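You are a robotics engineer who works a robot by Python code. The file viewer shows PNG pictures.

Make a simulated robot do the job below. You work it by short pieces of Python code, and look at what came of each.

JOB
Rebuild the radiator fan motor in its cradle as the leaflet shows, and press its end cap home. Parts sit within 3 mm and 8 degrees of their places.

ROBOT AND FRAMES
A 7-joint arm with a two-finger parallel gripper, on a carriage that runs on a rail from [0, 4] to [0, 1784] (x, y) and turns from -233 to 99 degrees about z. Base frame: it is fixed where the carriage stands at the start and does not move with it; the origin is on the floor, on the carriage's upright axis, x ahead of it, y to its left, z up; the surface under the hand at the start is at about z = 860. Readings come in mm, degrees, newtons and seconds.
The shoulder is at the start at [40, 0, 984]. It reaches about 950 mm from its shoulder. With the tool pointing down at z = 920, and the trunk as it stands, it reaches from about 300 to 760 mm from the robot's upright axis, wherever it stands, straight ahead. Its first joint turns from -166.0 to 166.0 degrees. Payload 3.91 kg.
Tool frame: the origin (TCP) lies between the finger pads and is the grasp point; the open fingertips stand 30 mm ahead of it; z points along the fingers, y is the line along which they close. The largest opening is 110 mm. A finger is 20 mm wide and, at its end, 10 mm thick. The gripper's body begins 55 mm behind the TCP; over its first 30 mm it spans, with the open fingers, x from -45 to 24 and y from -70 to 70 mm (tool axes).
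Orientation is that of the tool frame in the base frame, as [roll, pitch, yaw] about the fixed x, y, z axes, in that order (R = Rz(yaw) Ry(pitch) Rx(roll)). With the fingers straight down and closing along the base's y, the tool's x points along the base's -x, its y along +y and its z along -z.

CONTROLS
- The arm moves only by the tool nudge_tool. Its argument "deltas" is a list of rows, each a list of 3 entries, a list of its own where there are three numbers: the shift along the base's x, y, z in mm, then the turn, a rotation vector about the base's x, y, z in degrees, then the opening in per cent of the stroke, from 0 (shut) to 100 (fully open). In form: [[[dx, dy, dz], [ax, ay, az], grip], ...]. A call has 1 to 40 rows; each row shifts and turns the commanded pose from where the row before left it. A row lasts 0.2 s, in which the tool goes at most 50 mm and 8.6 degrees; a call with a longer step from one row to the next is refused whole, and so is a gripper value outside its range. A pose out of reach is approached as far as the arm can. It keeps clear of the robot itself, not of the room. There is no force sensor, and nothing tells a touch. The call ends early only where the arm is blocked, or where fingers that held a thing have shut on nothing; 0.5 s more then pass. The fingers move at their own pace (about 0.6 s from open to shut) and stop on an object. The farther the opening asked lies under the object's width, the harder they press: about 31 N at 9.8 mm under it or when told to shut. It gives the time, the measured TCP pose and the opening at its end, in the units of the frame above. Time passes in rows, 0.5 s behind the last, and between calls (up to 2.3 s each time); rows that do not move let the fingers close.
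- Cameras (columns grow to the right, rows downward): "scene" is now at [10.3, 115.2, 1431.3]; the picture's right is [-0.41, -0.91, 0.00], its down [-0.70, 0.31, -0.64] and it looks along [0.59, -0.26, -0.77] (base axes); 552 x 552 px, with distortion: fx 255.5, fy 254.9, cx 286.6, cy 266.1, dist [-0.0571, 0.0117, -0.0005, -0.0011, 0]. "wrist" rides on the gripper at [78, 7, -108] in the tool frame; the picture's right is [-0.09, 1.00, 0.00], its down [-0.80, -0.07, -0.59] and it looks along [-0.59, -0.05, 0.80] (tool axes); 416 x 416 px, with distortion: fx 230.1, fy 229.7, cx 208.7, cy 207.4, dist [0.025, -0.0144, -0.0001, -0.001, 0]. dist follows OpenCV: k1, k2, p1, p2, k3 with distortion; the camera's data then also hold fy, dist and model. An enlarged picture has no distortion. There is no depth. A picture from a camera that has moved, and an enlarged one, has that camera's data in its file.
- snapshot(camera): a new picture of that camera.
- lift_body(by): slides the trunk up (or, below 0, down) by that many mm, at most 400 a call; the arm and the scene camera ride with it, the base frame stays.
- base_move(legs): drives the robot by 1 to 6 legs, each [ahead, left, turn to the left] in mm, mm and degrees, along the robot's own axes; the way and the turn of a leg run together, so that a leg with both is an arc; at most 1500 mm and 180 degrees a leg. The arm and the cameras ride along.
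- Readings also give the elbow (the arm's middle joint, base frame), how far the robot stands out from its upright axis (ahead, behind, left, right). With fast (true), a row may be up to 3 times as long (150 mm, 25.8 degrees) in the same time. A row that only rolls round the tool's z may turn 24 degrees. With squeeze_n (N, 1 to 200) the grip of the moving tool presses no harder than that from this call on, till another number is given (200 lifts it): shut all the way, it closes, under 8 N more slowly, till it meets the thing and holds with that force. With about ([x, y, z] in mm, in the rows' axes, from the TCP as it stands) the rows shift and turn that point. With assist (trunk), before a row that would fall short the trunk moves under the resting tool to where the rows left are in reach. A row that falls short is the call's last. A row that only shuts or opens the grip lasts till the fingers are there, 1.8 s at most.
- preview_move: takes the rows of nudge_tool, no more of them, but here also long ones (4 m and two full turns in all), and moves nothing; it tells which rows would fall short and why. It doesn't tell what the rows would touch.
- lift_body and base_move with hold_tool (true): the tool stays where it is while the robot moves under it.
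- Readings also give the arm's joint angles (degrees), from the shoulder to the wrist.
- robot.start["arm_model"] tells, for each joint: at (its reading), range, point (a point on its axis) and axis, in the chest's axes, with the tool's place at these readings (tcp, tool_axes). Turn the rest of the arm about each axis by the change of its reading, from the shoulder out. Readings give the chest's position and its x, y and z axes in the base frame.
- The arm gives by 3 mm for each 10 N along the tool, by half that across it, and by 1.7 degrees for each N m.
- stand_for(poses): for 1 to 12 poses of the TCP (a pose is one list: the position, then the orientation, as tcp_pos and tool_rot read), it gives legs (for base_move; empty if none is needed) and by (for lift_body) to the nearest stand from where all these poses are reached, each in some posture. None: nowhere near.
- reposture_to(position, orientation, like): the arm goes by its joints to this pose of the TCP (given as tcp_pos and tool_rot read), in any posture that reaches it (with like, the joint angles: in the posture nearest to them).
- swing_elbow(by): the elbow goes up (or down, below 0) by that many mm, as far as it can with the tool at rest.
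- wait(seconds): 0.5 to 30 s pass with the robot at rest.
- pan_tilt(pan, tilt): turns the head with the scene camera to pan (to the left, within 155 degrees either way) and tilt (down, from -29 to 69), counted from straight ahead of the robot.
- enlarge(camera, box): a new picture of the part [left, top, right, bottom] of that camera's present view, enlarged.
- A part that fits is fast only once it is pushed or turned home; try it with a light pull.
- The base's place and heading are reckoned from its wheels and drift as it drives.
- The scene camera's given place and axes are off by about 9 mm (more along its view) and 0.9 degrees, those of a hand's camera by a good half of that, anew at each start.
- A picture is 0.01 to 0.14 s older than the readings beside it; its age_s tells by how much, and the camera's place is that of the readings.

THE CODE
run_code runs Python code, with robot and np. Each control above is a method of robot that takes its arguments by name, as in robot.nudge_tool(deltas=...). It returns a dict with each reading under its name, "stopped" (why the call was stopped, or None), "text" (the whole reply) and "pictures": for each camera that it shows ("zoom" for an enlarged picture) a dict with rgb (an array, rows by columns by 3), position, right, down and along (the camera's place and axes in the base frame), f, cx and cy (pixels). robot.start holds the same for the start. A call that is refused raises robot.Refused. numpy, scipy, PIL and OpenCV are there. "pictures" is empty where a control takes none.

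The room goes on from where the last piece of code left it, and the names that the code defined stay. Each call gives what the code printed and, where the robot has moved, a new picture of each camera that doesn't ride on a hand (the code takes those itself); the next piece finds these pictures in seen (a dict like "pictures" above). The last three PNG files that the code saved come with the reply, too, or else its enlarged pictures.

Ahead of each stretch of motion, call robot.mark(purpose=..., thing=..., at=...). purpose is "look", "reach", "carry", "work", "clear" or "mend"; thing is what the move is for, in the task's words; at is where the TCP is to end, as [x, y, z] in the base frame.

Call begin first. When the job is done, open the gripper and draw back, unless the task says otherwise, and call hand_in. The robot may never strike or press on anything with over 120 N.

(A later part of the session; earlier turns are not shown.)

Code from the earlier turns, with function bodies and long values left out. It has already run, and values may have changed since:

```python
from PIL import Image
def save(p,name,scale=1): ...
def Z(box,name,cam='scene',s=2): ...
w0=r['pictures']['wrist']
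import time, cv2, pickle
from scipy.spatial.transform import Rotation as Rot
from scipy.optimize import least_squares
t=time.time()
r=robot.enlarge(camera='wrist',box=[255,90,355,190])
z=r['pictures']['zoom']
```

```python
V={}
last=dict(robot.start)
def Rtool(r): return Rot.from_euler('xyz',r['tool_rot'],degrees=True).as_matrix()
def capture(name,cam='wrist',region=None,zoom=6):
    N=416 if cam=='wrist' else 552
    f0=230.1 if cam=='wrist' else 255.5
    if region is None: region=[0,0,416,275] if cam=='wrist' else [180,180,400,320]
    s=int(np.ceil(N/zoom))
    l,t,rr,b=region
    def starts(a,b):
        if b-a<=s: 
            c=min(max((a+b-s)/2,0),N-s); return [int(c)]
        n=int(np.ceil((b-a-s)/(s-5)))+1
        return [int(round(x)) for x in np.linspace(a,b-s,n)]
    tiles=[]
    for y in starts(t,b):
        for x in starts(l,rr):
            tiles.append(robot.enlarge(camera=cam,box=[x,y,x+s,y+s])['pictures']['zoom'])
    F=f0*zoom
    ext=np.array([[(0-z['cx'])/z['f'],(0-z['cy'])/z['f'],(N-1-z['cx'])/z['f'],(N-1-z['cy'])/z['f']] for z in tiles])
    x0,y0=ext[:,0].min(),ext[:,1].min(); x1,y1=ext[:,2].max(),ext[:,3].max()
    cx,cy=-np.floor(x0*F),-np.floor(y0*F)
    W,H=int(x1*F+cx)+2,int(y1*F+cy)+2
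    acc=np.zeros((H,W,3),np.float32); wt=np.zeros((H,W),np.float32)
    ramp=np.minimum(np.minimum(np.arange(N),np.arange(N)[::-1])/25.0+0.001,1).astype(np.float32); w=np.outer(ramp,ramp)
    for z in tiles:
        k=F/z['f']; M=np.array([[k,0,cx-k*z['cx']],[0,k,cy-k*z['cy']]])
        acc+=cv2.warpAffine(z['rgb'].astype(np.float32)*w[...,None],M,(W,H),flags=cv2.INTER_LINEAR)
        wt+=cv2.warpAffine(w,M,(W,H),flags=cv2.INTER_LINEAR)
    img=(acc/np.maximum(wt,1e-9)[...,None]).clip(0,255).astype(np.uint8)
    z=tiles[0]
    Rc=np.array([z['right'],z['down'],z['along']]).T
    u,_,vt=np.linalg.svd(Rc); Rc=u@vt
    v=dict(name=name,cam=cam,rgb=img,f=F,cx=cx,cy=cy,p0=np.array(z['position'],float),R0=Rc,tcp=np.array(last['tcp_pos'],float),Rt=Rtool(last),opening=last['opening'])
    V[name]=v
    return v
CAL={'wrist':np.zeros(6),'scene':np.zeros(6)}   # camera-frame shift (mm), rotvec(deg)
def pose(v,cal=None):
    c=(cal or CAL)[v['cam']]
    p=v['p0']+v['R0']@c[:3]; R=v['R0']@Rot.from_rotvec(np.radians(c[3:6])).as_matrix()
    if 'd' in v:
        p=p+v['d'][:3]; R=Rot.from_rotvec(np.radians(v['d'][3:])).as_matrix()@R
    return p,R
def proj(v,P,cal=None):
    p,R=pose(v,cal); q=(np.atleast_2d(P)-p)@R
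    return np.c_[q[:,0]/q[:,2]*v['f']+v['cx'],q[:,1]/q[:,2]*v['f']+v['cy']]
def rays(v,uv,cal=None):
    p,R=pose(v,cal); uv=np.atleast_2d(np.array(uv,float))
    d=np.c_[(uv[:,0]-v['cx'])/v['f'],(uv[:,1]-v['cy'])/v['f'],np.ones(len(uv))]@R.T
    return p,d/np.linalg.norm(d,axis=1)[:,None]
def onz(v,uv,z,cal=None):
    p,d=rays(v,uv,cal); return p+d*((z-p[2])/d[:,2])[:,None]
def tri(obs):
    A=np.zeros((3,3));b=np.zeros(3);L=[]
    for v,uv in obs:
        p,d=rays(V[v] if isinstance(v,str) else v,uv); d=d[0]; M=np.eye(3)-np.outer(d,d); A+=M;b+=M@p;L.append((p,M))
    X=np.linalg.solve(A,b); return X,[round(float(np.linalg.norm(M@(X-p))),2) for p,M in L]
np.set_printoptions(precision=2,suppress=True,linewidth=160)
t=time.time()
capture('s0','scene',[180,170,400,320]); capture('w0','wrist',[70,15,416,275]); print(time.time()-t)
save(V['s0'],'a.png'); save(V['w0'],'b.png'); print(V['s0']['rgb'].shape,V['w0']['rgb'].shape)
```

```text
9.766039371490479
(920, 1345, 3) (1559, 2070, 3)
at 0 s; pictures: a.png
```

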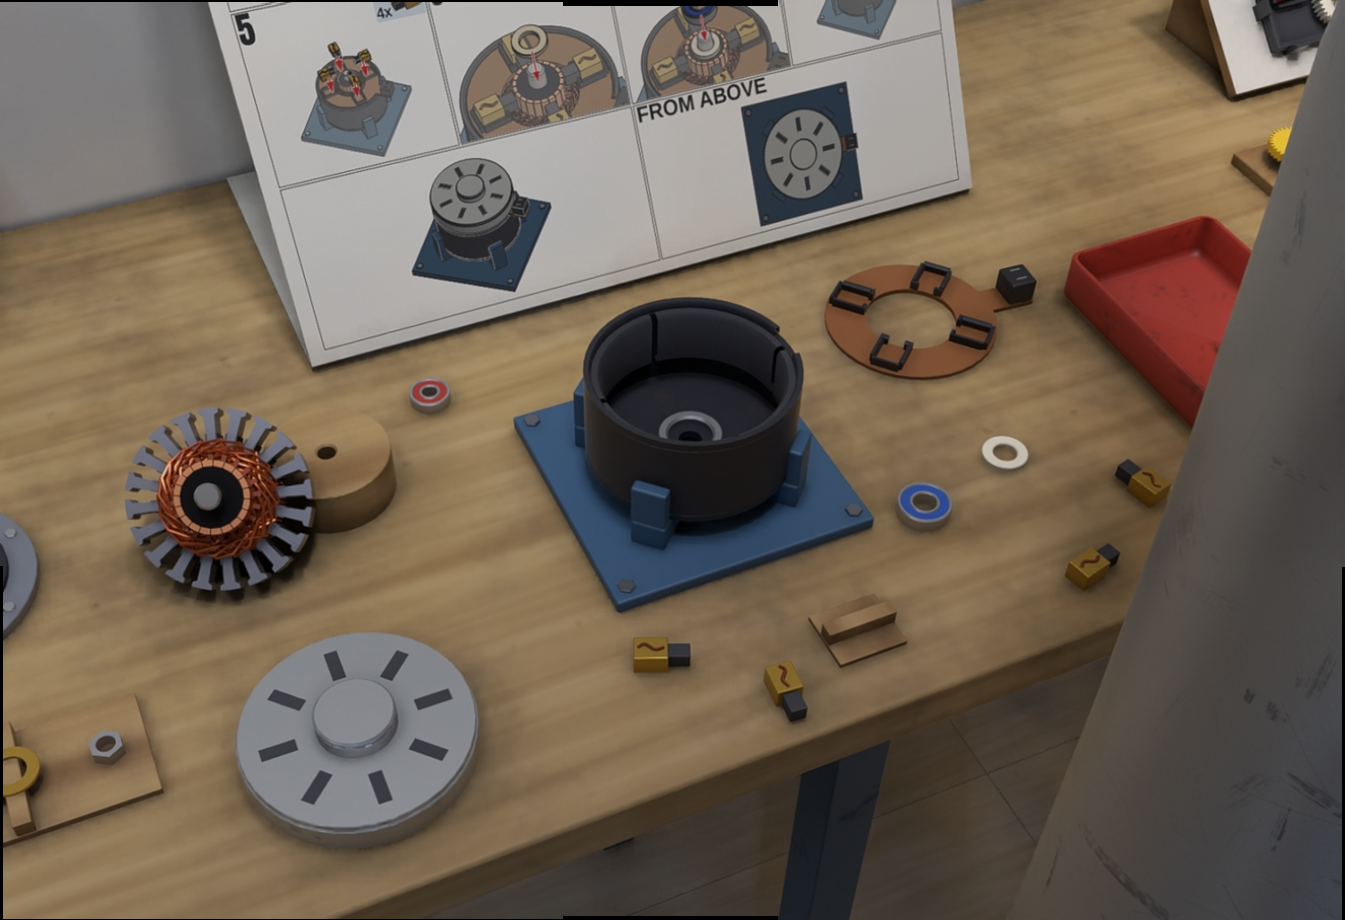

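View /workdir/runs/start0/b.png

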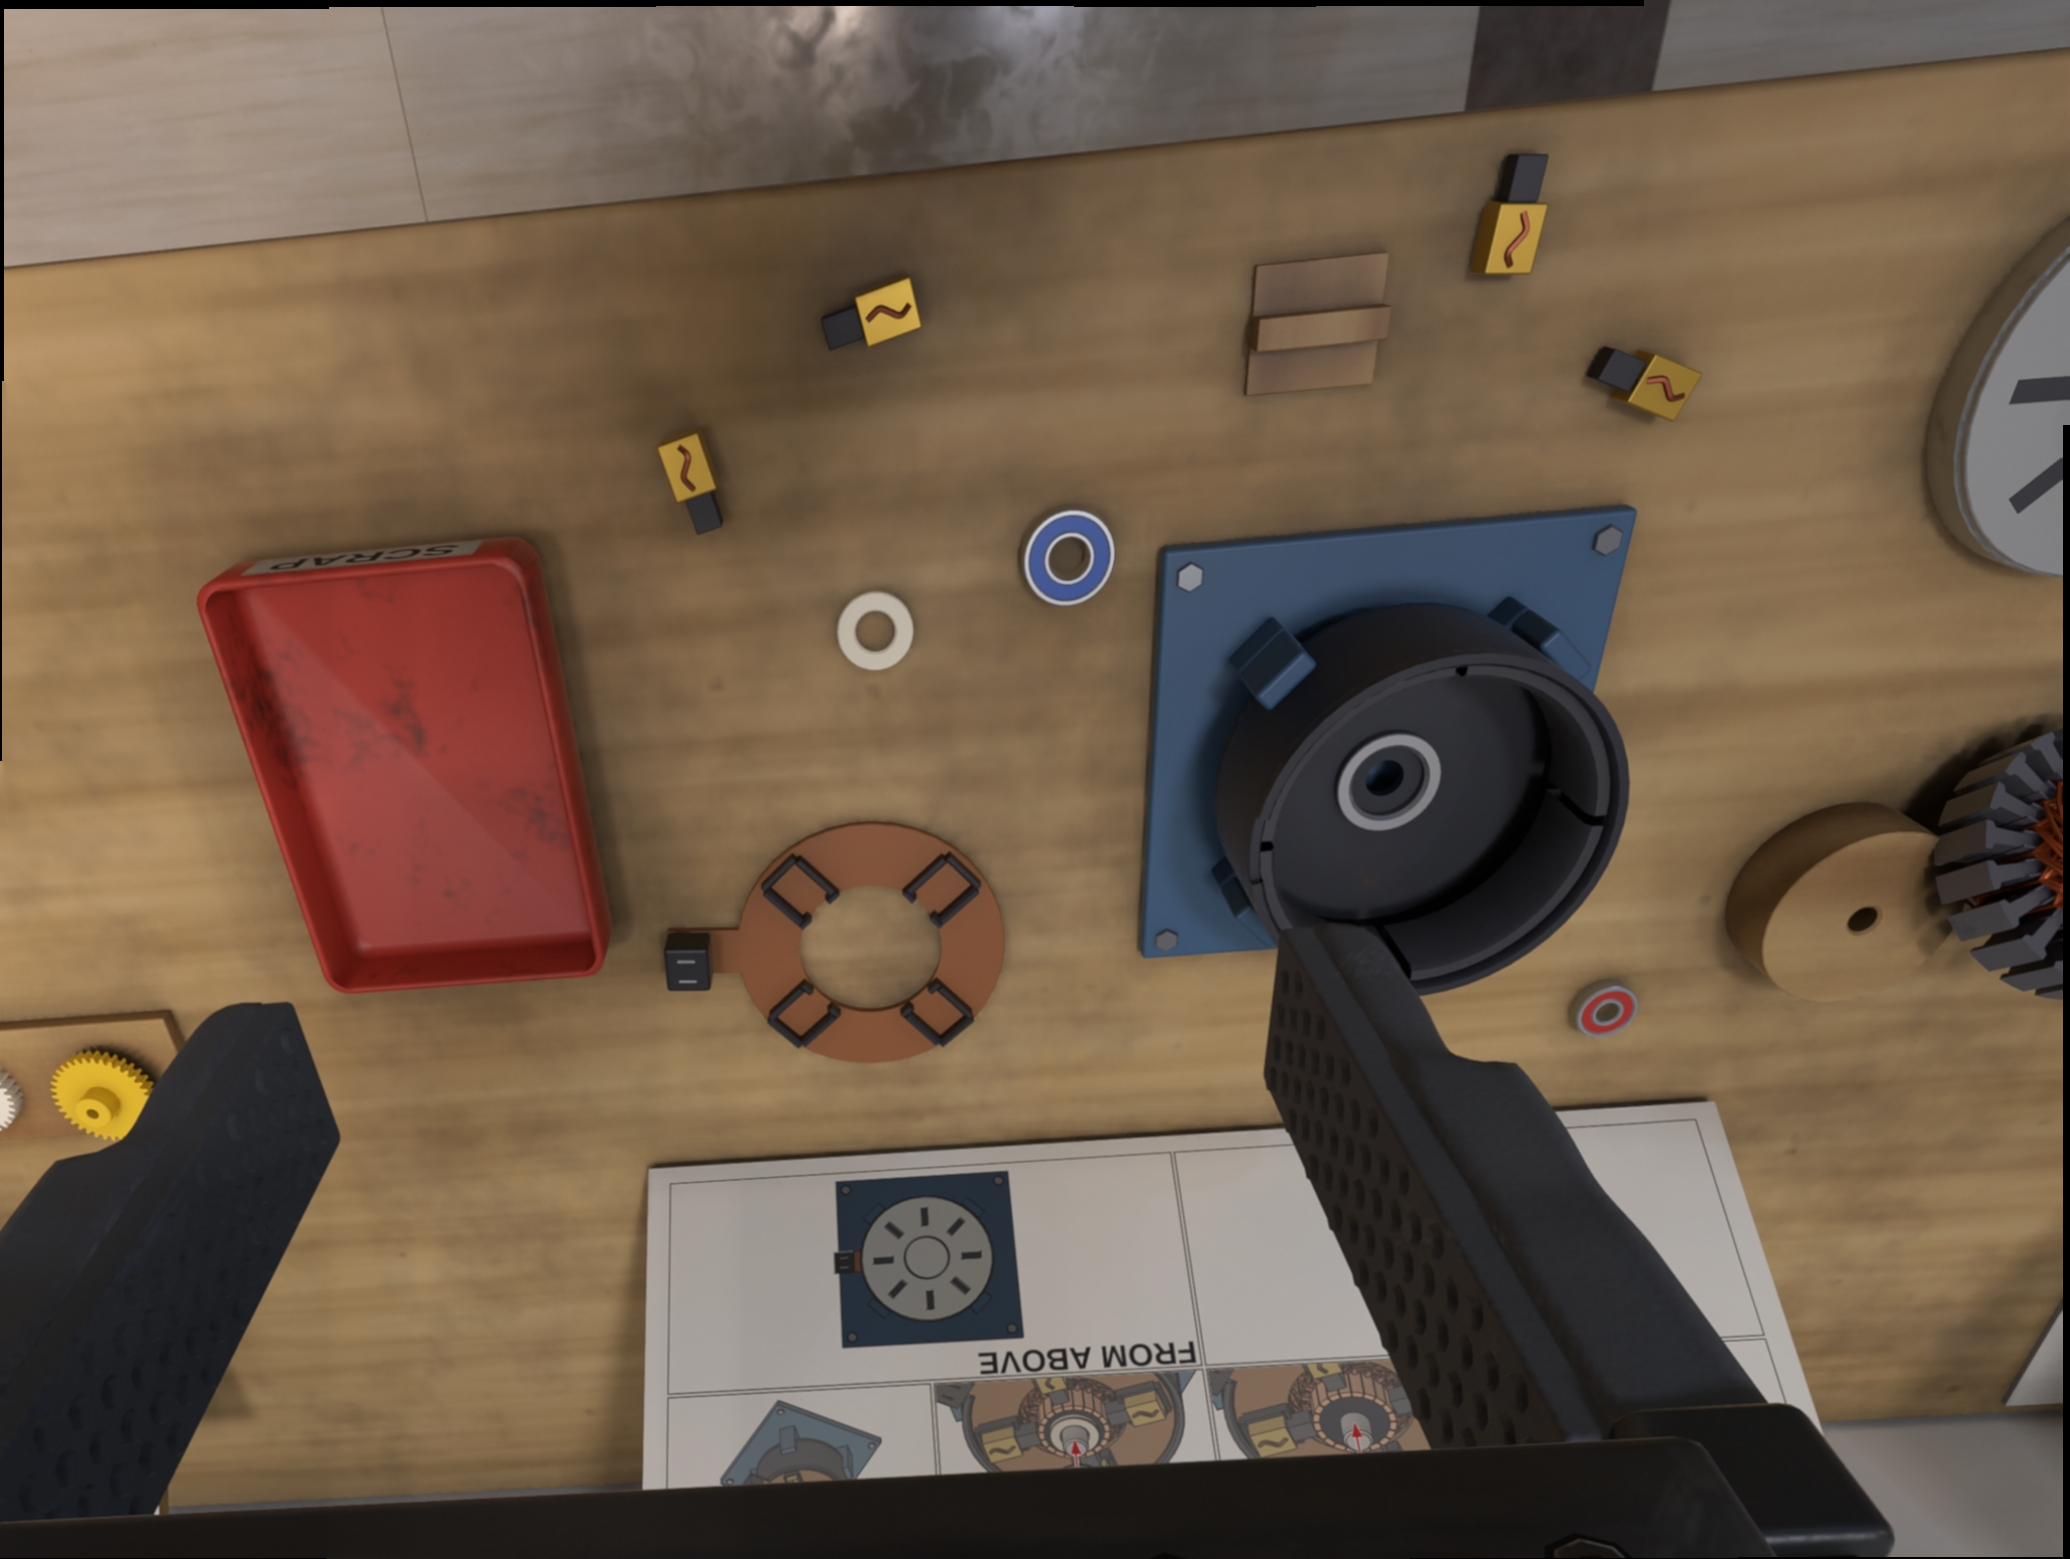

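```python
pts={'red':((429.5,391.5),(1607,1012)),'blue':((924.5,501),(1069,558)),'washer':((1005,452),(875,631)),'seat':((690,433),(1389,782)),
'standhole':((326,452.5),(1864,919)),'bolt1':((853.5,510),(1190,577)),'bolt2':((626,585.5),(1608,540)),'platec':((910,319),(871,947)),
'leafL':((313,366),(1715,1102)),'leafR':((971,189),(650,1167)),'rest1':((841,664),(1387,254)),'rest2':((906,642),(1256,266)),'rest3':((809,619),(1372,383)),
'brA':((651,647),(1666,387)),'brB':((785,675),(1517,239)),'brC':((1089,561),(888,312)),'brD':((1151,480),(687,467)),'gapfar':((653,313),(1410,975)),'gapR':((781,348),(1266,847)),'conn':((1017,274),(687,971))}
for k,(a,b) in pts.items(): print(k,*tri([('s0',a),('w0',b)]))
# finger tips in tool frame
v=V['w0']
for uv in [(1280,930),(1264,1080),(293,1003),(340,1138),(1372,926),(240,1004)]:
    p,d=rays(v,uv); pt=v['Rt'].T@(p-v['tcp']); dt=v['Rt'].T@d[0]; print(uv,pt,pt+dt*(30-pt[2])/dt[2])
```

```text
red [620.75 -28.58 860.66] [2.47, 2.47]
blue [ 440.19 -234.02  859.84] [3.64, 3.64]
washer [ 458.71 -295.48  853.3 ] [3.61, 3.61]
seat [ 511.46 -133.82  884.37] [3.02, 3.02]
standhole [577.01  38.85 881.27] [2.55, 2.55]
bolt1 [ 448.49 -196.76  861.41] [3.32, 3.32]
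bolt2 [448.12 -70.69 863.51] [3.11, 3.11]
platec [ 574.51 -305.    851.46] [3.59, 3.59]
leafL [666.13  23.7  861.39] [2.15, 2.15]
leafR [ 671.19 -405.78  848.92] [2.98, 2.98]
rest1 [ 368.37 -146.56  856.19] [3.47, 3.47]
rest2 [ 368.28 -182.12  854.48] [3.62, 3.62]
rest3 [ 400.01 -145.93  854.64] [2.94, 2.94]
brA [406.83 -65.61 866.32] [3.24, 3.24]
brB [ 367.01 -115.38  866.24] [3.37, 3.37]
brC [ 369.76 -285.68  863.32] [4.06, 4.06]
brD [ 404.09 -347.78  861.86] [3.97, 3.97]
gapfar [ 558.74 -133.9   926.55] [2.61, 2.61]
gapR [ 512.13 -182.97  923.15] [2.72, 2.72]
conn [ 571.63 -373.28  864.15] [3.57, 3.57]
(1280, 930) [  78.5     8.59 -106.49] [ 4.05 51.57 30.  ]
(1264, 1080) [  78.5     8.59 -106.49] [-15.74  51.78  30.  ]
(293, 1003) [  78.5     8.59 -106.49] [  4.42 -59.38  30.  ]
(340, 1138) [  78.5     8.59 -106.49] [-14.6  -59.67  30.  ]
(1372, 926) [  78.5     8.59 -106.49] [ 3.67 61.54 30.  ]
(240, 1004) [  78.5     8.59 -106.49] [  4.81 -65.45  30.  ]
at 0 s; pictures: none, as the robot has not moved
```

```python
Z([335,70,430,165],'a.png')
Z([210,262,266,318],'b.png')
Z([268,212,322,266],'c.png')
capture('s0g','scene',[330,75,422,167])
```

```text
at 0 s; pictures: a.png, b.png, c.png
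```

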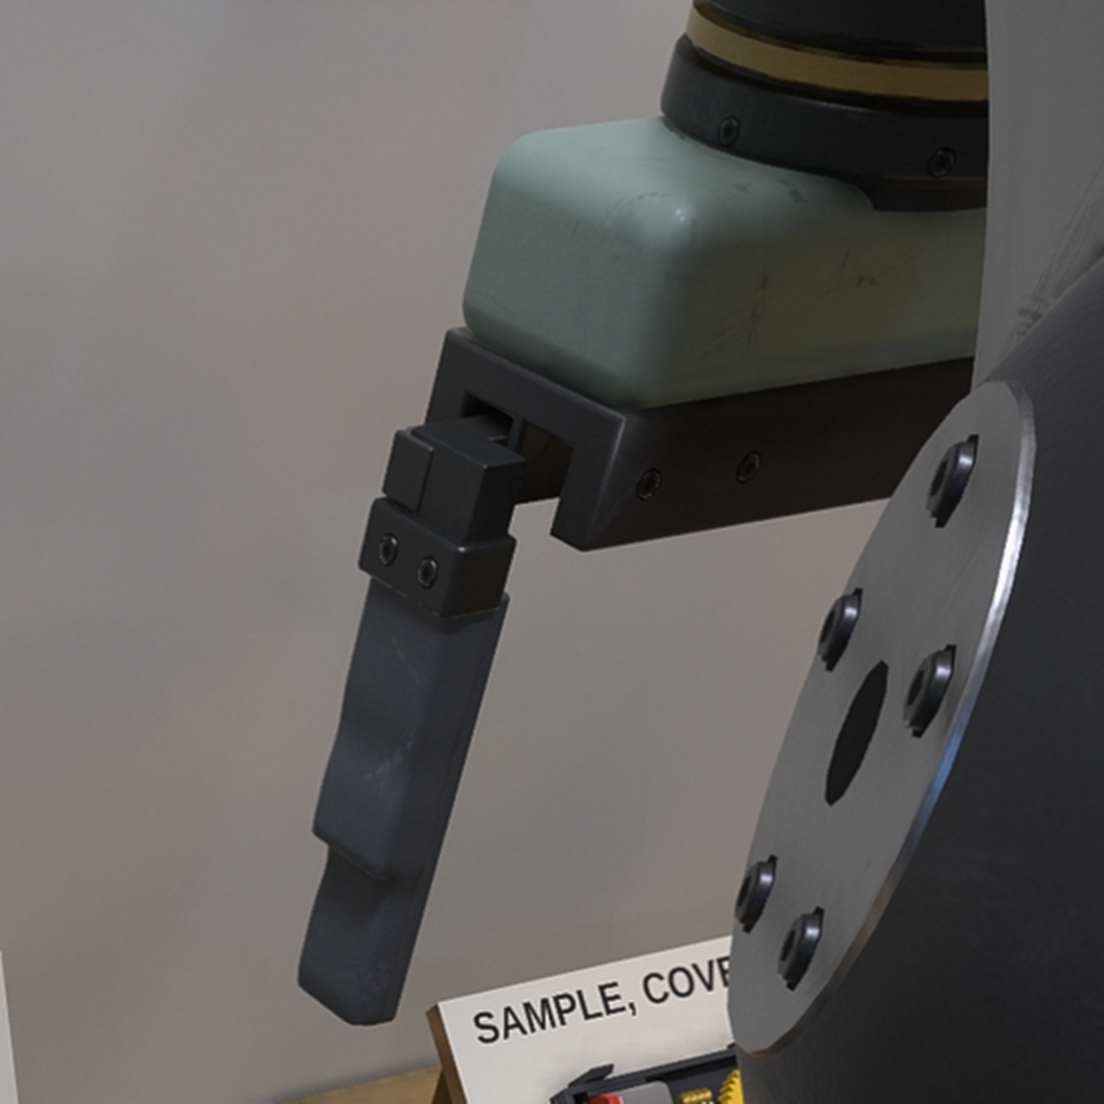

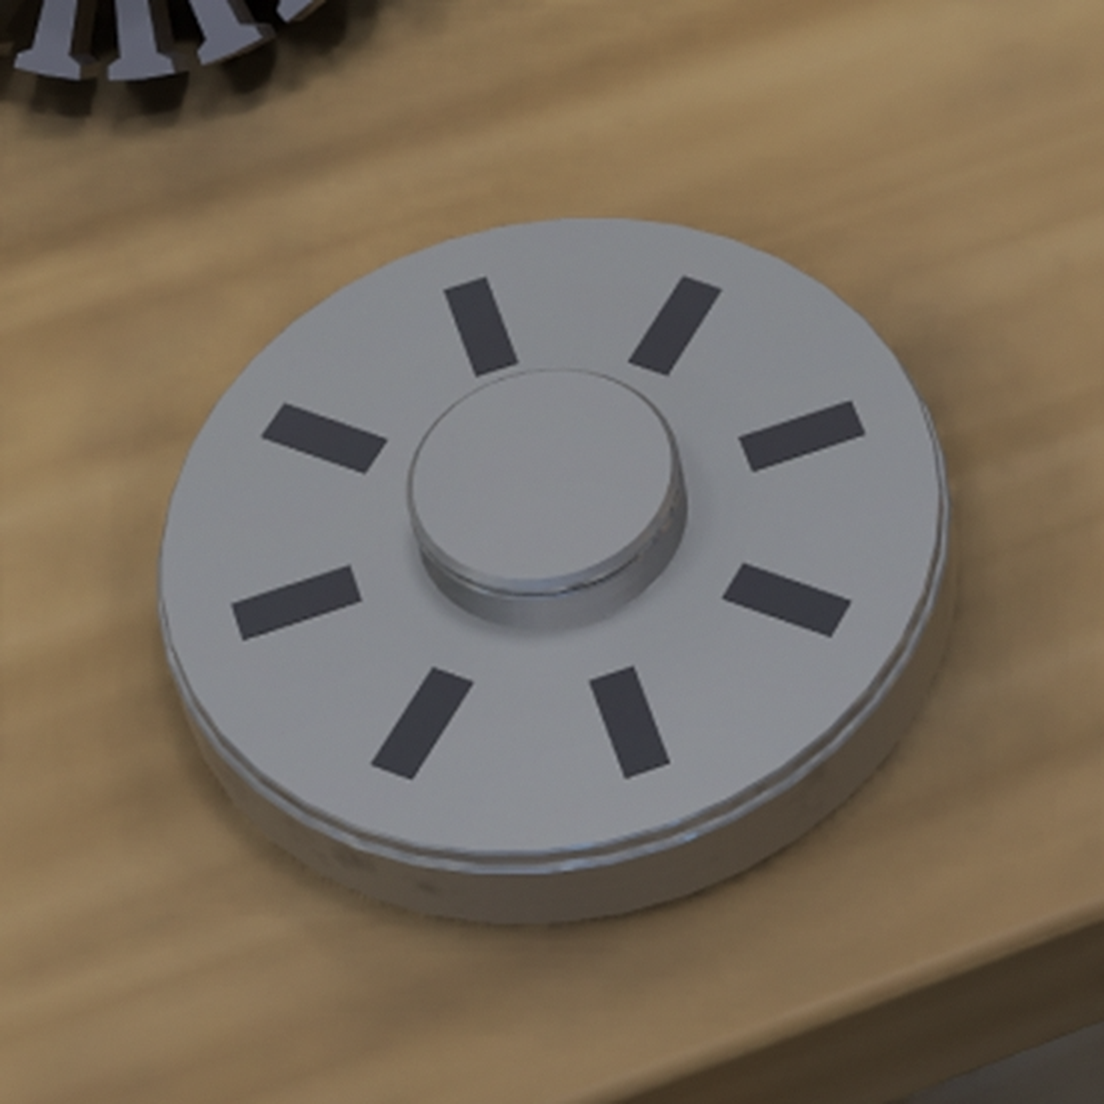

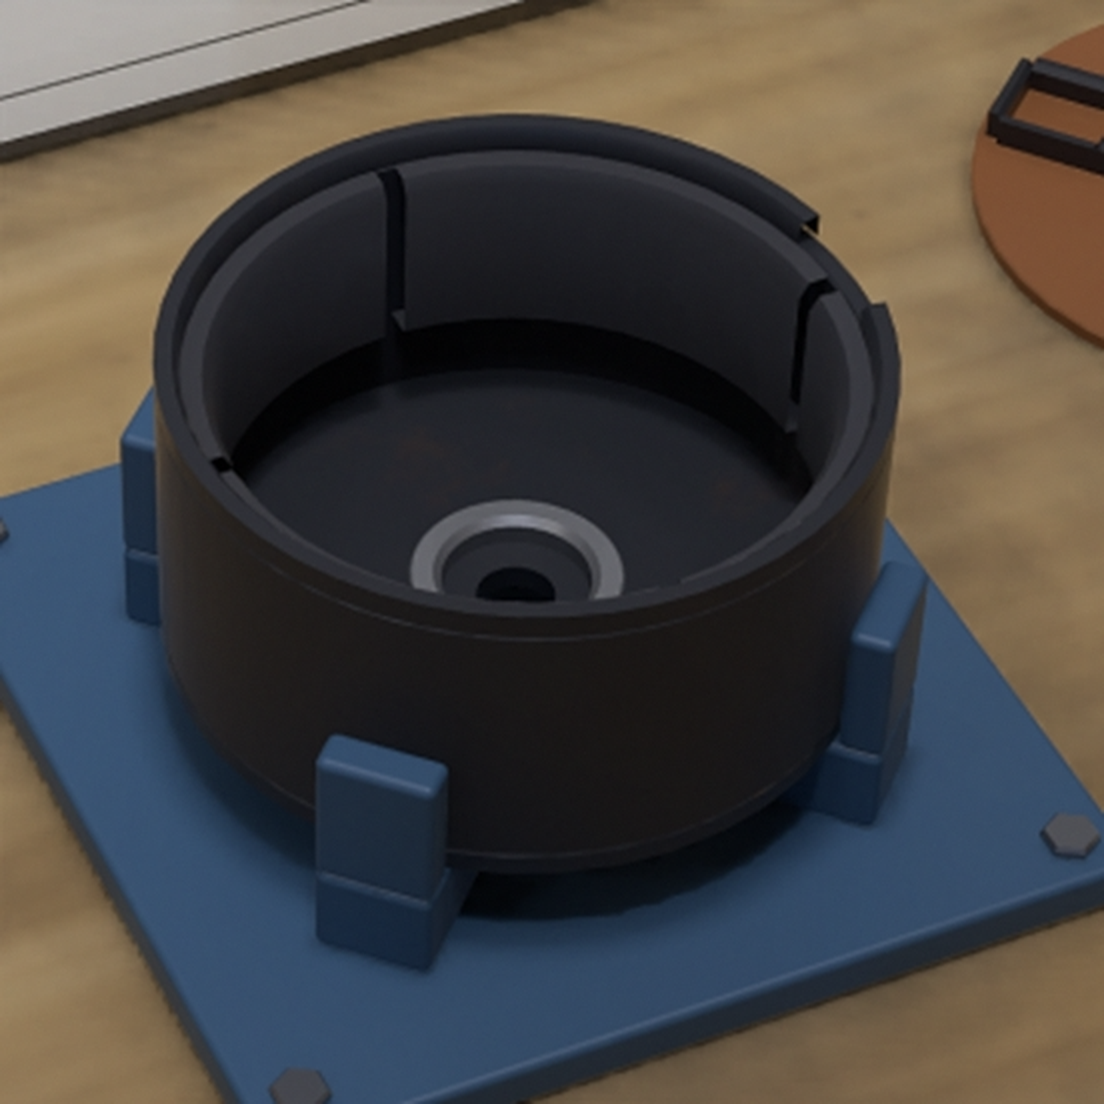

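```python
RD=Rot.from_euler('xyz',[180,0,180],degrees=True).as_matrix()
def Rz(a): return Rot.from_euler('z',a,degrees=True).as_matrix()
def Ryaw(a): return Rz(a)@RD
CMD=dict(p=np.array([402.8,-309.1,1206.3]),R=RD.copy(),g=100.0)
LOG=[]
def plan(wps,smooth=2.0):
    # wps: dict(p,R or rv,g (mm opening),v mm/row,w deg/row,T rows)
    p,R,g=CMD['p'].copy(),CMD['R'].copy(),CMD['g']; segs=[];t=0
    for w in wps:
        p1=np.array(w.get('p',p),float)
        if 'rv' in w: rv=np.radians(np.array(w['rv'],float)); R1=Rot.from_rotvec(rv).as_matrix()@R
        else: R1=w.get('R',R); rv=Rot.from_matrix(R1@R.T).as_rotvec()
        if 'g' in w: g=min(100,w['g']/1.1)
        T=max(np.linalg.norm(p1-p)/w.get('v',40),np.degrees(np.linalg.norm(rv))/w.get('w',8.0),w.get('T',0),1e-3)
        segs.append((t,T,p1-p,rv,g)); t+=T; p,R=p1,R1
    n=max(1,int(np.ceil(t+smooth-1e-6))); k=(t+smooth)/n
    rows=[];pp,Rp=CMD['p'].copy(),CMD['R'].copy()
    for i in range(1,n+1):
        ts=i*k-np.linspace(0,smooth,41)
        q=CMD['p'].copy();Rq=CMD['R'].copy();gg=segs[0][4]
        for (t0,T,d,rv,g_) in segs:
            s=np.clip((ts-t0)/T,0,1).mean() if i<n else 1.0
            q=q+s*d; Rq=Rot.from_rotvec(rv*s).as_matrix()@Rq
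            if (i-0.5)*k-smooth/2>=t0 or i==n: gg=g_
        rows.append([[round(float(x),4) for x in q-pp],[round(float(x),4) for x in np.degrees(Rot.from_matrix(Rq@Rp.T).as_rotvec())],float(gg)])
        pp,Rp=q,Rq
    return rows,dict(p=p,R=R,g=g)
def report(r):
    e=np.array(r['tcp_pos'])-CMD['p']; er=np.degrees(Rot.from_matrix(Rtool(r)@CMD['R'].T).as_rotvec())
    print('t',r['t'],'cmd',CMD['p'],'tcp',r['tcp_pos'],'err',e,'rerr',er,'open',r['opening'],'stopped',r['stopped'],'J',r['joint angles'])
def send(rows,end,**kw):
    global last
    r=robot.nudge_tool(deltas=rows,**kw); last=r; CMD.update(end); LOG.append((dict(CMD),{k:v for k,v in r.items() if k!='pictures'})); report(r)
    if r['stopped']: print(r['text'])
    return r
def go(wps,smooth=2.0,**kw):
    rows,end=plan(wps,smooth); return send(rows,end,**kw)
def prev(wps,smooth=2.0):
    rows,end=plan(wps,smooth); r=robot.preview_move(deltas=rows); print(len(rows),r['text']); return r
def grip(mm,**kw):
    g=min(100,mm/1.1); return send([[[0,0,0],[0,0,0],g]],dict(g=g),**kw)
_cap=capture
def capture(name,*a,**k):
    v=_cap(name,*a,**k); v['cp']=CMD['p'].copy(); v['cR']=CMD['R'].copy(); return v
for v in V.values(): v['cp']=CMD['p'].copy(); v['cR']=CMD['R'].copy()
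def show(v,name,box=None,scale=None,img=None,maxw=1000):
    if isinstance(v,str): v=V[v]
    im=v['rgb'] if img is None else img
    if box is not None:
        b=[int(x) for x in box]; im=im[max(b[1],0):b[3],max(b[0],0):b[2]]
    if scale is None: scale=maxw/max(im.shape[:2])
    Image.fromarray(cv2.resize(im,None,fx=scale,fy=scale,interpolation=cv2.INTER_AREA if scale<1 else cv2.INTER_CUBIC)).save(name)
prev([dict(p=[535,-110,1075],g=44),dict(p=[615,-25,990]),dict(p=[615,-25,895])])
robot.mark(purpose='reach',thing='red bearing',at=[616,-25,893])
r=go([dict(p=[535,-110,1075],g=44)])
print(r['text']); print(r['pictures'].keys())
v=capture('w1'); show(v,'a.png',scale=0.5)
for k in ['w0','w1']:
    v=V[k]; print(v['cR'].T@(v['p0']-v['cp']), v['Rt'].T@(v['p0']-v['tcp']), Rot.from_matrix(v['cR'].T@v['R0']).as_rotvec(degrees=True), Rot.from_matrix(v['Rt'].T@v['R0']).as_rotvec(degrees=True))
```

```text
15 every row is in reach
t 2.3 cmd [ 535. -110. 1075.] tcp [535.8, -108.9, 1075.0] err [0.8 1.1 0. ] rerr [ 0.1 -0.   0. ] open 43.8 stopped None J [32.7, 18.9, 26.3, 87.5, -8.6, 75.6, -5.4]
t: 2.3
tcp_pos: [535.8, -108.9, 1075.0]
tool_rot: [179.9, 0.0, 180.0]
opening: 43.8
joint angles: [32.7, 18.9, 26.3, 87.5, -8.6, 75.6, -5.4]
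elbow: [182.3, -70.6, 1332.6]
joints allow a turn about the tool's z of: [190.0, -210.0]
trunk travel left (down, up): [-429.0, 161.0]
robot x, y, heading: [-3.4, 4.2, -0.1]
stands out: [581.0, 209.0, 1994.0, 209.0]
chest position: [0.3, -0.6, 984.2]
chest axes: [[1.0, 0.0, -0.0001], [0.0, 1.0, 0.0], [0.0001, 0.0, 1.0]]
head pan, tilt: [-24.1, 50.1]
dict_keys([])
[  78.     7.9 -107.6] [  78.5     8.59 -106.49] [-27.56 -30.17  91.48] [-27.49 -30.25  91.45]
[  76.6    7.5 -105.7] [  77.4     6.58 -105.69] [-27.57 -30.09  91.48] [-27.5  -30.17  91.44]
at 2 s; pictures: scene, a.png
```

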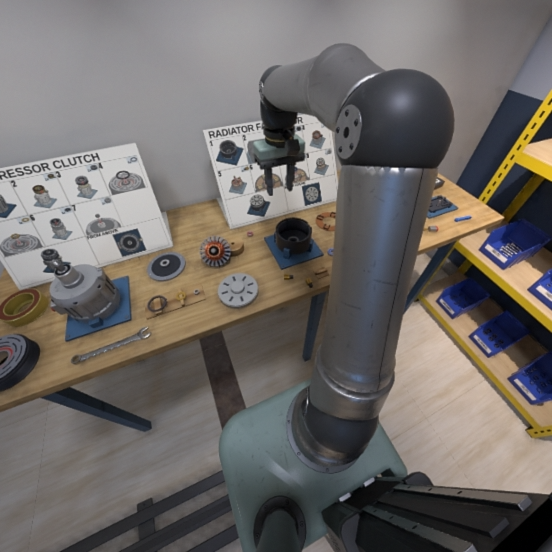

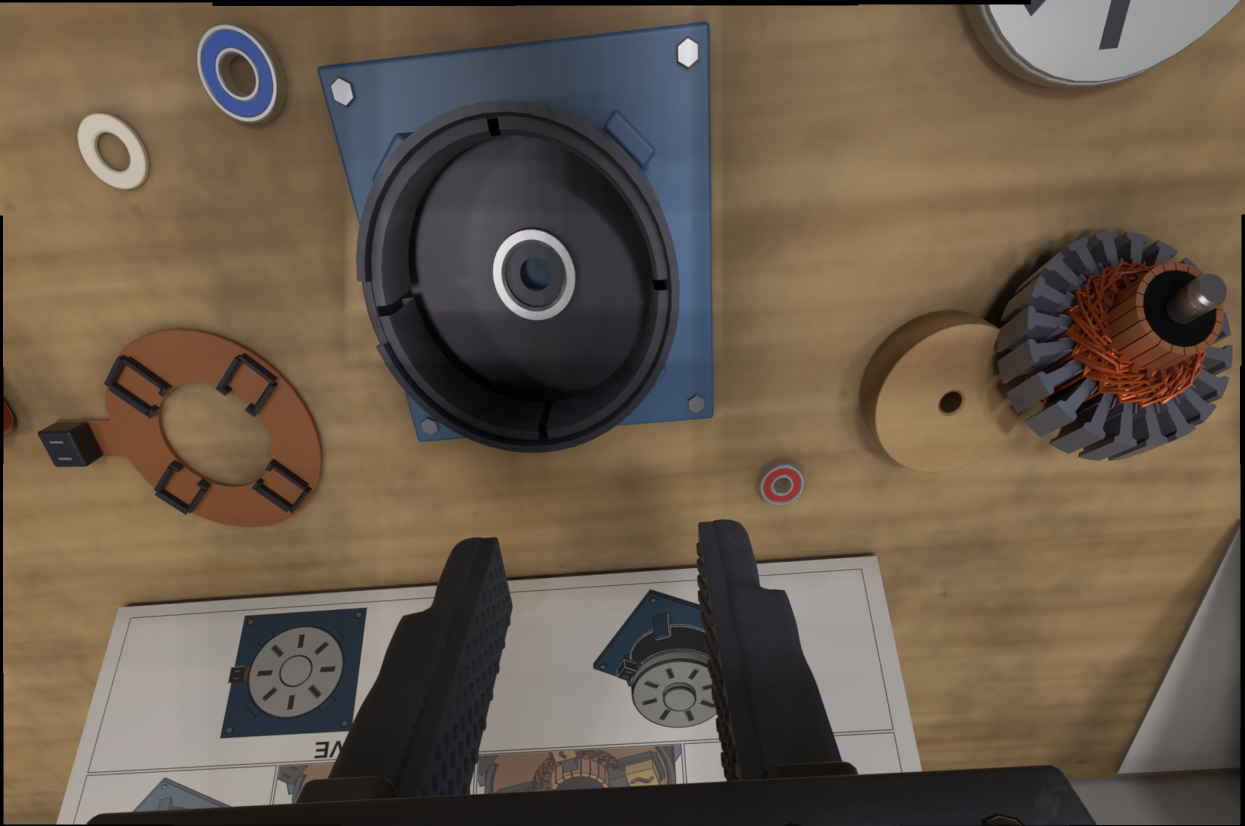

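```python
from scipy.ndimage import map_coordinates, gaussian_filter1d
capture('s1','scene',[235,125,327,217])
def basis(n):
    n=np.array(n,float); n/=np.linalg.norm(n); a=np.array([1.,0,0])-n*n[0]; a/=np.linalg.norm(a); return a,np.cross(n,a),n
def circ(c,r,n=(0,0,1),ang=None):
    a,b,n=basis(n); t=np.radians(np.arange(0,360,3) if ang is None else np.asarray(ang,float))
    return np.array(c,float)+r*(np.outer(np.cos(t),a)+np.outer(np.sin(t),b))
def chan(s,ch):
    R,G,B=s
    if ch=='gray': return (R+G+B)/3
    if ch=='red': return R-G
    if ch=='blue': return B-R
    if ch=='warm': return R-B
    if ch=='G': return G
    if ch=='B': return B
    if ch=='R': return R
def edge_search(v,uv,nn,w,ch,sign,sig=1.2,minstr=1.0):
    s=np.arange(-w-4,w+4.01,0.5); tt=np.c_[-nn[:,1],nn[:,0]]; prof=0
    for o in (-1.5,0,1.5):
        X=uv[:,0,None]+nn[:,0,None]*s+tt[:,0,None]*o; Y=uv[:,1,None]+nn[:,1,None]*s+tt[:,1,None]*o
        sm=cv2.remap(v['rgb'],X.astype(np.float32),Y.astype(np.float32),cv2.INTER_LINEAR).astype(float)
        prof=prof+chan(np.moveaxis(sm,2,0),ch)/3
    H,W=v['rgb'].shape[:2]; ok=(X.min(1)>14)&(X.max(1)<W-14)&(Y.min(1)>14)&(Y.max(1)<H-14)
    g=gaussian_filter1d(prof,sig*2,axis=1,order=1)*2; g=np.abs(g) if sign==0 else g*sign
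    i=np.argmax(g[:,8:-8],1)+8; j=np.arange(len(i)); a,b,c=g[j,i-1],g[j,i],g[j,i+1]
    off=np.clip((a-c)/(2*(a-2*b+c)-1e-9),-1,1); ok&=(b>minstr)&(b>=a)&(b>=c)
    return (uv+nn*(s[i]+off*0.5)[:,None])[ok]
def cedges(v,c,r,ch,sign,w=8,n=(0,0,1),ang=None,**k):
    t=np.arange(0,360,3.) if ang is None else np.asarray(ang,float)
    uv=proj(v,circ(c,r,n,t)); tg=proj(v,circ(c,r,n,t+0.5))-uv; nn=np.c_[tg[:,1],-tg[:,0]]; nn/=np.linalg.norm(nn,axis=1)[:,None]
    out=proj(v,circ(c,r*1.01,n,t))-uv; nn*=np.sign((nn*out).sum(1))[:,None]
    return edge_search(v,uv,nn,w,ch,sign,**k)
def cres(v,uv,c,r,n=(0,0,1),cal=None):
    n=np.array(n,float); n=n/np.linalg.norm(n); p,d=rays(v,uv,cal); t=((np.array(c)-p)@n)/(d@n); X=p+d*t[:,None]
    return np.linalg.norm(X-c,axis=1)-r, t
def fit1(v,c,r,ch,sign,ws=(12,5,3),ang=None,fixr=False,**k):
    c=np.array(c,float)
    for w in ws:
        e=cedges(v,c,r,ch,sign,w,ang=ang,**k)
        s=least_squares(lambda x:np.r_[cres(v,e,[x[0],x[1],c[2]],x[2])[0],(x[2]-r)*(100 if fixr else 0)],[c[0],c[1],r],loss='cauchy',f_scale=0.15 if w<6 else 0.4)
        c[:2]=s.x[:2]; r=s.x[2]
    res=s.fun[:-1]; good=np.abs(res)<max(0.12,3*1.5*np.median(np.abs(res)))
    return c,r,e[good],float(np.std(res[good]))
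def overlay(v,curves=(),ptsl=(),box=None,name='a.png',maxw=900,margin=40,gamma=1.0,ret=False):
    if isinstance(v,str): v=V[v]
    UV=[proj(v,c) for c in curves]
    if box is None:
        al=np.vstack(UV+list(ptsl)); box=[*(al.min(0)-margin),*(al.max(0)+margin)]
    H,W=v['rgb'].shape[:2]; b=[max(0,int(box[0])),max(0,int(box[1])),min(W,int(box[2])),min(H,int(box[3]))]
    im=v['rgb'][b[1]:b[3],b[0]:b[2]]; s=maxw/max(im.shape[:2])
    im=cv2.resize(im,None,fx=s,fy=s,interpolation=cv2.INTER_CUBIC if s>1 else cv2.INTER_AREA)
    if gamma!=1: im=(255*(im/255.)**gamma).astype(np.uint8)
    cols=[(0,255,0),(255,0,255),(0,255,255),(255,255,0),(255,80,80),(120,160,255)]
    for i,u in enumerate(UV+list(ptsl)):
        for q in (u-b[:2]+0.5)*s-0.5:
            if np.all(np.abs(q)<1e4): cv2.circle(im,(int(round(q[0]*16)),int(round(q[1]*16))),14,cols[i%6],-1,cv2.LINE_AA,4)
    if ret: return im
    Image.fromarray(im).save(name); print(name,'box',b,'scale',round(s,3))
def montage(ims,name,cols=None):
    cols=cols or len(ims); h=max(i.shape[0] for i in ims); w=max(i.shape[1] for i in ims); rows=-(-len(ims)//cols)
    M=np.zeros((h*rows,w*cols,3),np.uint8)
    for k,i in enumerate(ims): M[k//cols*h:k//cols*h+i.shape[0],k%cols*w:k%cols*w+i.shape[1]]=i
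    Image.fromarray(M).save(name)
COBS={}  # (view,obj,ring)->edge pts
RING={('red','o'):(9.2,'red',-1),('red','i'):(5.3,'red',1),('blue','o'):(12.2,'blue',-1),('blue','i'):(7.5,'blue',1),('seat','o'):(15.5,'gray',-1)}
init={'red':dict(z=861,s0=(429.5,391.5),w0=(1607,1012),w1=(1564,970)),'blue':dict(z=861,s0=(924.5,501),w0=(1069,558),w1=(474,147)),'seat':dict(z=884,s0=(690,433),w0=(1389,782),w1=(1068,548))}
ims=[]
for o,d in init.items():
    for vn in ['s0','w0','w1']:
        v=V[vn]; c=onz(v,d[vn],d['z'])[0]; E=[]
        for (oo,rg),(r0,ch,sg) in RING.items():
            if oo!=o: continue
            ang=np.arange(-125,70,2.) if (o=='seat' and vn=='s0') else None
            c,r_,e,sd=fit1(v,c,r0,ch,sg,ws=(6,3,2),ang=ang); COBS[(vn,o,rg)]=e; E.append(e); print(o,vn,rg,c,round(r_,2),len(e),round(sd,3))
        ims.append(overlay(v,ptsl=E,maxw=300,margin=12,ret=True))
montage(ims,'a.png',3)
```

```text
red s0 o [623.96 -27.93 861.  ] 9.02 120 0.066
red s0 i [623.97 -27.94 861.  ] 5.71 120 0.033
red w0 o [617.76 -30.62 861.  ] 9.1 120 0.035
red w0 i [617.77 -30.62 861.  ] 5.92 120 0.068
red w1 o [614.79 -35.89 861.  ] 9.12 120 0.028
red w1 i [614.81 -35.89 861.  ] 5.88 120 0.026
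blue s0 o [ 442.66 -231.76  861.  ] 12.18 120 0.066
blue s0 i [ 442.62 -231.73  861.  ] 7.7 120 0.043
blue w0 o [ 436.75 -236.38  861.  ] 12.18 120 0.024
blue w0 i [ 436.76 -236.39  861.  ] 7.87 120 0.021
blue w1 o [ 434.8  -240.52  861.  ] 12.1 120 0.032
blue w1 i [ 434.78 -240.53  861.  ] 7.86 120 0.023
seat s0 o [ 515.86 -133.43  884.  ] 16.03 98 0.047
seat w0 o [ 509.03 -135.65  884.  ] 16.12 120 0.065
seat w1 o [ 506.16 -141.3   884.  ] 15.97 120 0.017
at 2 s; pictures: a.png
```

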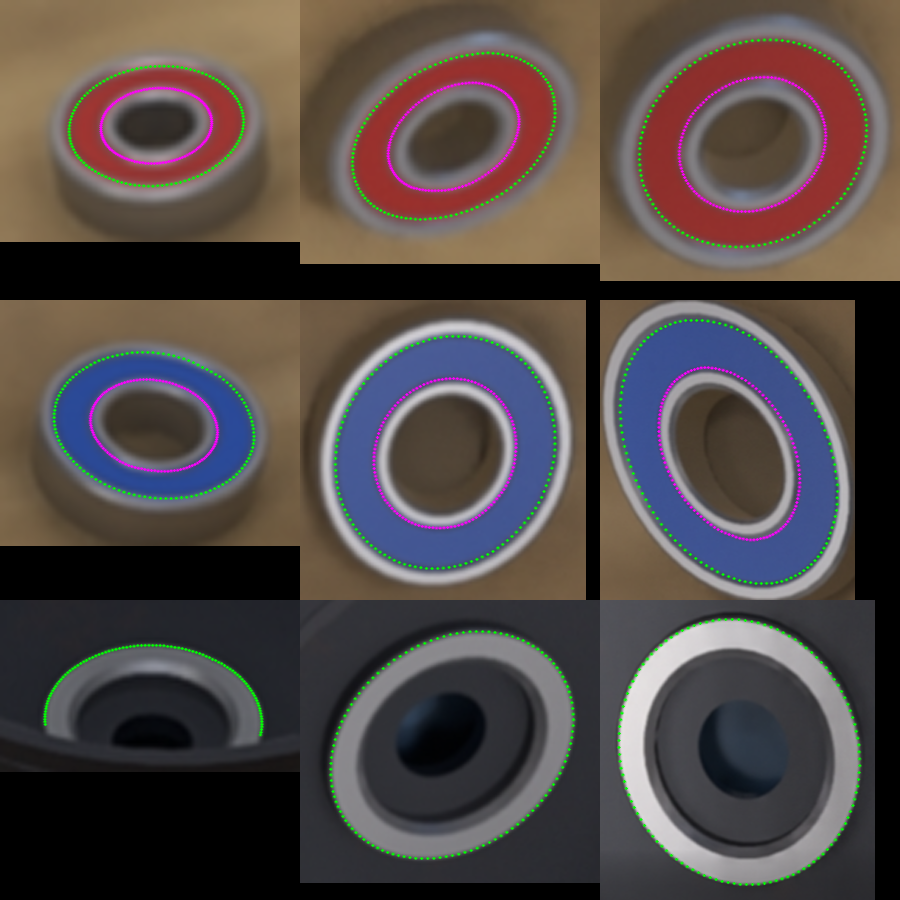

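```python
PAR={'red':np.array([617,-33,867.]),'blue':np.array([435,-238,868.]),'seat':np.array([506,-140,892.]),
 'r_red_o':np.array([9.]),'r_red_i':np.array([5.8]),'r_blue_o':np.array([12.]),'r_blue_i':np.array([7.8]),'r_seat_o':np.array([15.8]),'zt':np.array([860.])}
POBS={}  # (view,name)->uv
TOBS={}  # (va,vb)->(uva,uvb) on the table plane
FOBS=[]  # (view, tool point, uv)
EXTRA=[]
SIGP,SIGR=0.6,0.06
def vd(v): 
    if 'd' not in v: v['d']=np.zeros(6)
    return v['d']
def BA(verbose=True,views=None,fixcal=False,fixpar=()):
    allv=sorted({k[0] for k in COBS}|{k[0] for k in POBS}|{x for k in TOBS for x in k})
    vs=[n for n in allv if V[n]['cam']=='wrist' and (views is None or n in views)]
    keys=[k for k in PAR if fixpar!='all' and k not in fixpar]
    def unpack(x):
        i=0
        if not fixcal: CAL['wrist']=x[0:6].copy(); CAL['scene']=x[6:12].copy(); i=12
        for n in vs: V[n]['d']=x[i:i+6].copy(); i+=6
        for k in keys: m=len(PAR[k]); PAR[k]=x[i:i+m].copy(); i+=m
    x0=np.concatenate(([] if fixcal else [CAL['wrist'],CAL['scene']])+[vd(V[n]) for n in vs]+[PAR[k] for k in keys])
    def parts(x):
        unpack(x); o={}
        o['cal']=np.r_[CAL['wrist']/[3,3,4,.4,.4,.4],CAL['scene']/[6,6,8,.7,.7,.7]]
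        for n in vs: o['v'+n]=V[n]['d']/([SIGP]*3+[SIGR]*3)/V[n].get('loose',1)
        for (vn,ob,rg),e in COBS.items():
            e=e[::max(1,len(e)//30)]; v=V[vn]; rr,t=cres(v,e,PAR[ob],PAR['r_%s_%s'%(ob,rg)][0])
            m=rr.mean(); rr=rr-0.8*m   # edge bias is allowed
            o[(vn,ob,rg)]=rr/(t/v['f']*0.35+0.02)/np.sqrt(len(e)/4)
        for (vn,nm),uv in POBS.items(): o[(vn,nm)]=(proj(V[vn],PAR[nm])[0]-uv)/1.0
        for (a,b),(ua,ub) in TOBS.items():
            z=PAR['zt'][0]; o[('T',a,b)]=((onz(V[a],ua,z)-onz(V[b],ub,z))[:,:2]/[0.15,0.3]).ravel()/np.sqrt(max(1,len(ua)/20))
        for i,(vn,P,uv) in enumerate(FOBS):
            o[('F',i)]=(proj(toolview(V[vn]),P)[0]-uv)/4.0
        for i,f in enumerate(EXTRA): o[('E',i)]=np.atleast_1d(f())
        return o
    s=least_squares(lambda x:np.concatenate(list(parts(x).values())),x0,loss='soft_l1',f_scale=2.5,x_scale='jac',max_nfev=30)
    o=parts(s.x); sd=np.sqrt(np.diag(np.linalg.pinv(s.jac.T@s.jac)))
    if verbose:
        i=0
        if not fixcal: print('wrist',CAL['wrist'],sd[:6]); print('scene',CAL['scene']); i=12
        for n in vs: print(n,V[n]['d']); i+=6
        for k in keys: m=len(PAR[k]); print(k,PAR[k],sd[i:i+m]) if not k.startswith('r_') else print(k,PAR[k],end='; '); i+=m
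        print({k:round(float(np.sqrt(np.mean(r**2))),2) for k,r in o.items() if np.sqrt(np.mean(r**2))>0.5})
MOUNT=dict(p=np.array([77.6,7.4,-107.6]),R=Rot.from_rotvec([-27.5,-30.2,91.45],degrees=True).as_matrix())
def toolview(v):
    return dict(cam='wrist',rgb=v['rgb'],f=v['f'],cx=v['cx'],cy=v['cy'],p0=MOUNT['p'],R0=MOUNT['R'])
def rect(v,z,xr,yr,s=4):
    # top view: picture right = -y, up = +x
    xs=np.arange(xr[1],xr[0],-1/s); ys=np.arange(yr[1],yr[0],-1/s); X,Y=np.meshgrid(xs,ys,indexing='ij')
    uv=proj(v,np.c_[X.ravel(),Y.ravel(),np.full(X.size,z)]).astype(np.float32)
    return cv2.remap(v['rgb'],uv[:,0].reshape(X.shape),uv[:,1].reshape(X.shape),cv2.INTER_LINEAR)
BA()
montage([rect(V[n],PAR['zt'][0],(330,700),(-420,180),1.6) for n in ['w0','w1','s0']],'a.png',2)
```

```text
wrist [ 0.82  0.03 -0.26  0.19 -0.42 -0.13] [2.83 2.83 3.63 0.27 0.22 0.24]
scene [ 3.07 -0.62  2.26 -0.09  0.72 -0.14]
w0 [-0.03 -0.15 -0.19 -0.02  0.02  0.02]
w1 [ 0.03  0.18  0.2   0.01 -0.01 -0.02]
red [611.18 -38.58 865.8 ] [3.84 3.23 4.79]
blue [ 433.45 -240.08  865.93] [3.63 3.21 3.78]
seat [ 504.01 -141.64  890.24] [3.54 3.14 3.98]
r_red_o [8.93]; r_red_i [5.75]; r_blue_o [12.01]; r_blue_i [7.76]; r_seat_o [15.71]; zt [87.] [0.]
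{'cal': 0.5}
at 2 s; pictures: a.png
```

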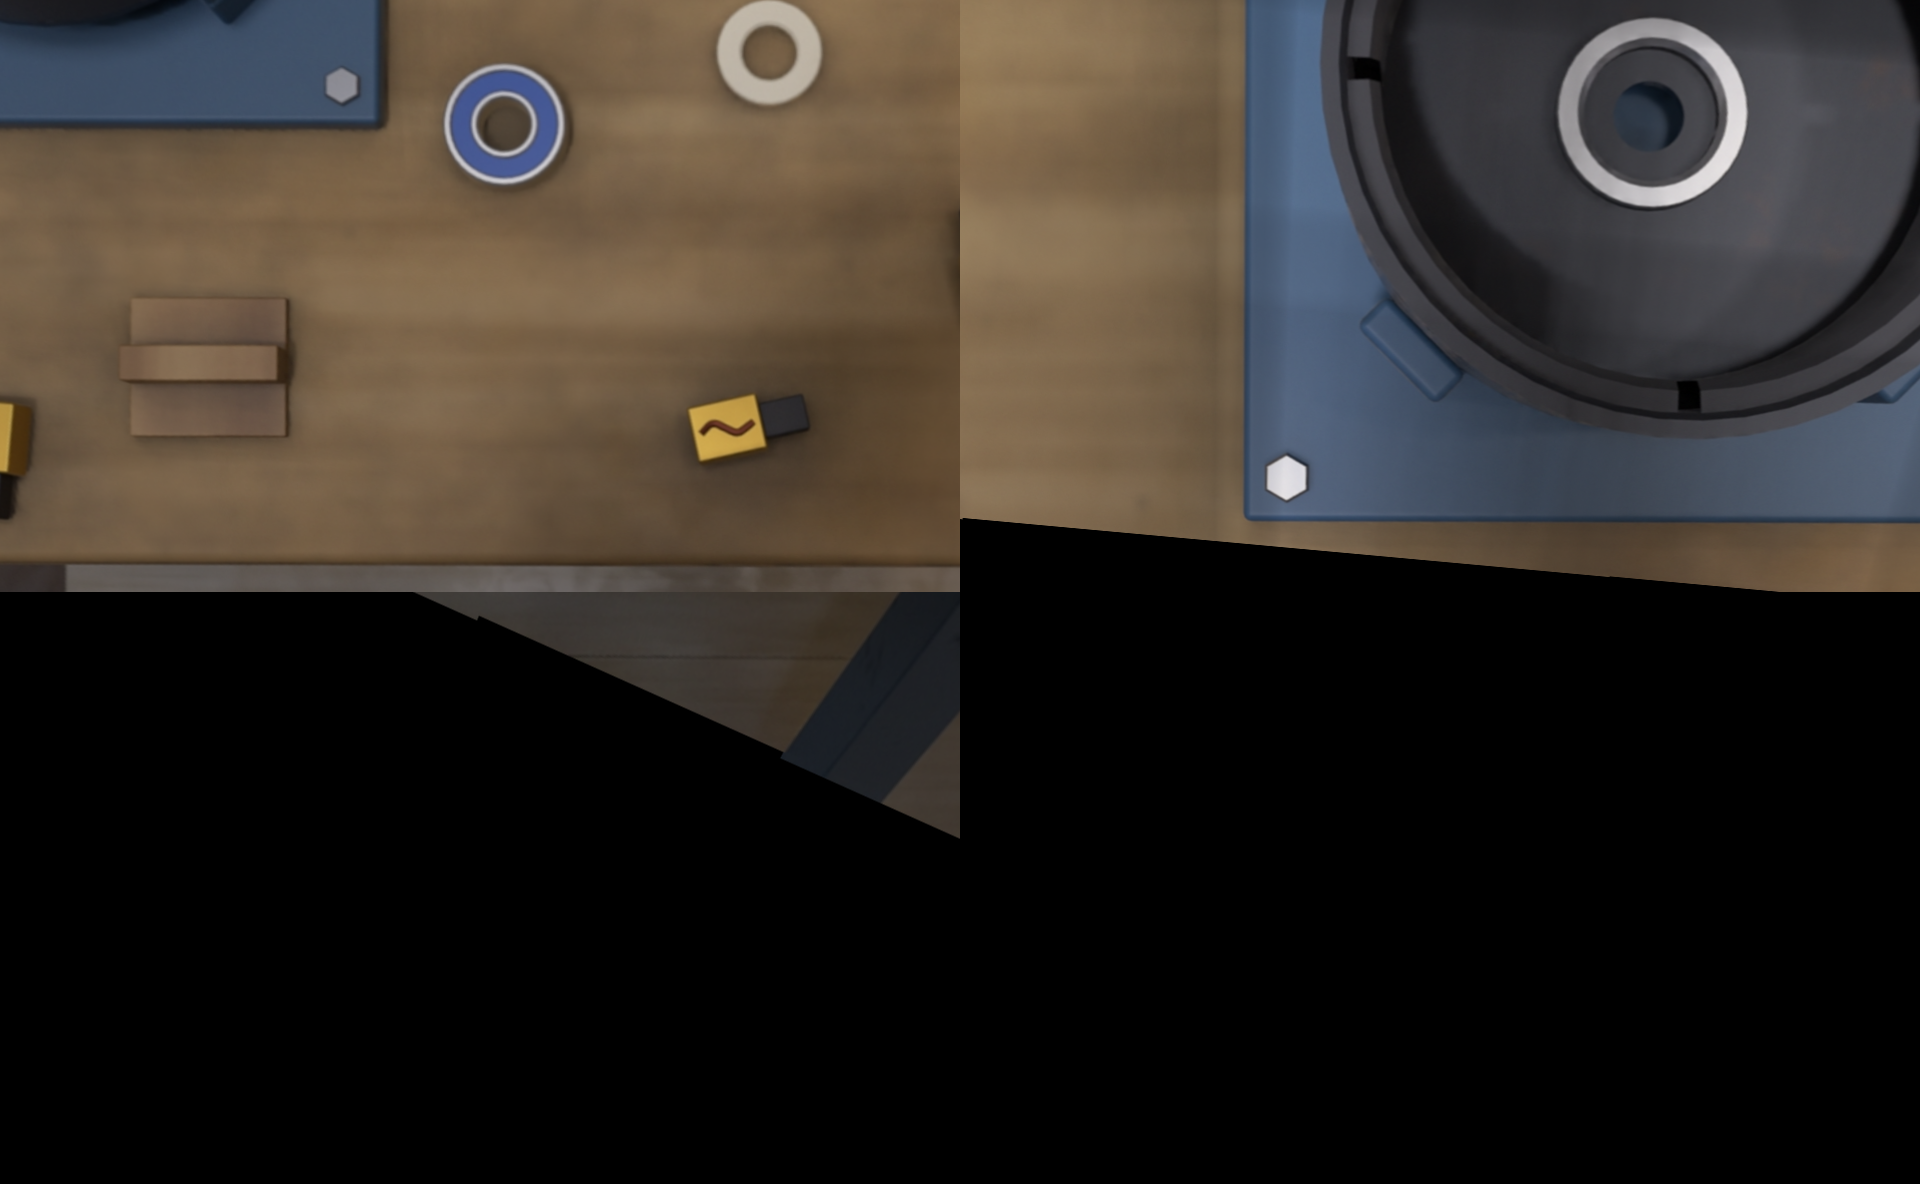

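```python
PAR['zt'][:]=859
EXTRA.append(lambda:(PAR['zt'][0]-860)/4)
def crop(v,c,h,size=320,gamma=0.5,step=None):
    if isinstance(v,str): v=V[v]
    x0,y0=int(c[0]-h),int(c[1]-h); s=size/(2*h)
    M=np.array([[s,0,-s*x0],[0,s,-s*y0]]); im=cv2.warpAffine(v['rgb'],M,(size,size),flags=cv2.INTER_CUBIC)
    im=(255*(im/255.)**gamma).astype(np.uint8)
    step=step or (10 if h<=40 else 20 if h<=80 else 50 if h<=220 else 100)
    for x in range(-(-x0//step)*step,x0+2*h,step):
        X=int((x-x0)*s); cv2.line(im,(X,0),(X,7),(255,255,0),1); cv2.putText(im,str(x),(X-13,17),0,0.33,(255,255,0),1)
    for y in range(-(-y0//step)*step,y0+2*h,step):
        Y=int((y-y0)*s); cv2.line(im,(0,Y),(7,Y),(255,255,0),1); cv2.putText(im,str(y),(8,Y+4),0,0.33,(255,255,0),1)
    for x in range(-(-x0//step)*step,x0+2*h,step):
        for y in range(-(-y0//step)*step,y0+2*h,step): cv2.circle(im,(int((x-x0)*s),int((y-y0)*s)),1,(0,255,255),-1)
    return im
montage([crop('w0',(290,1070),100,450),crop('w0',(1310,1005),100,450),crop('w1',(980,1145),100,450),crop('w1',(1430,1115),100,450)],'a.png',2)
show('s1','b.png',maxw=700)
```

```text
at 2 s; pictures: a.png, b.png
```

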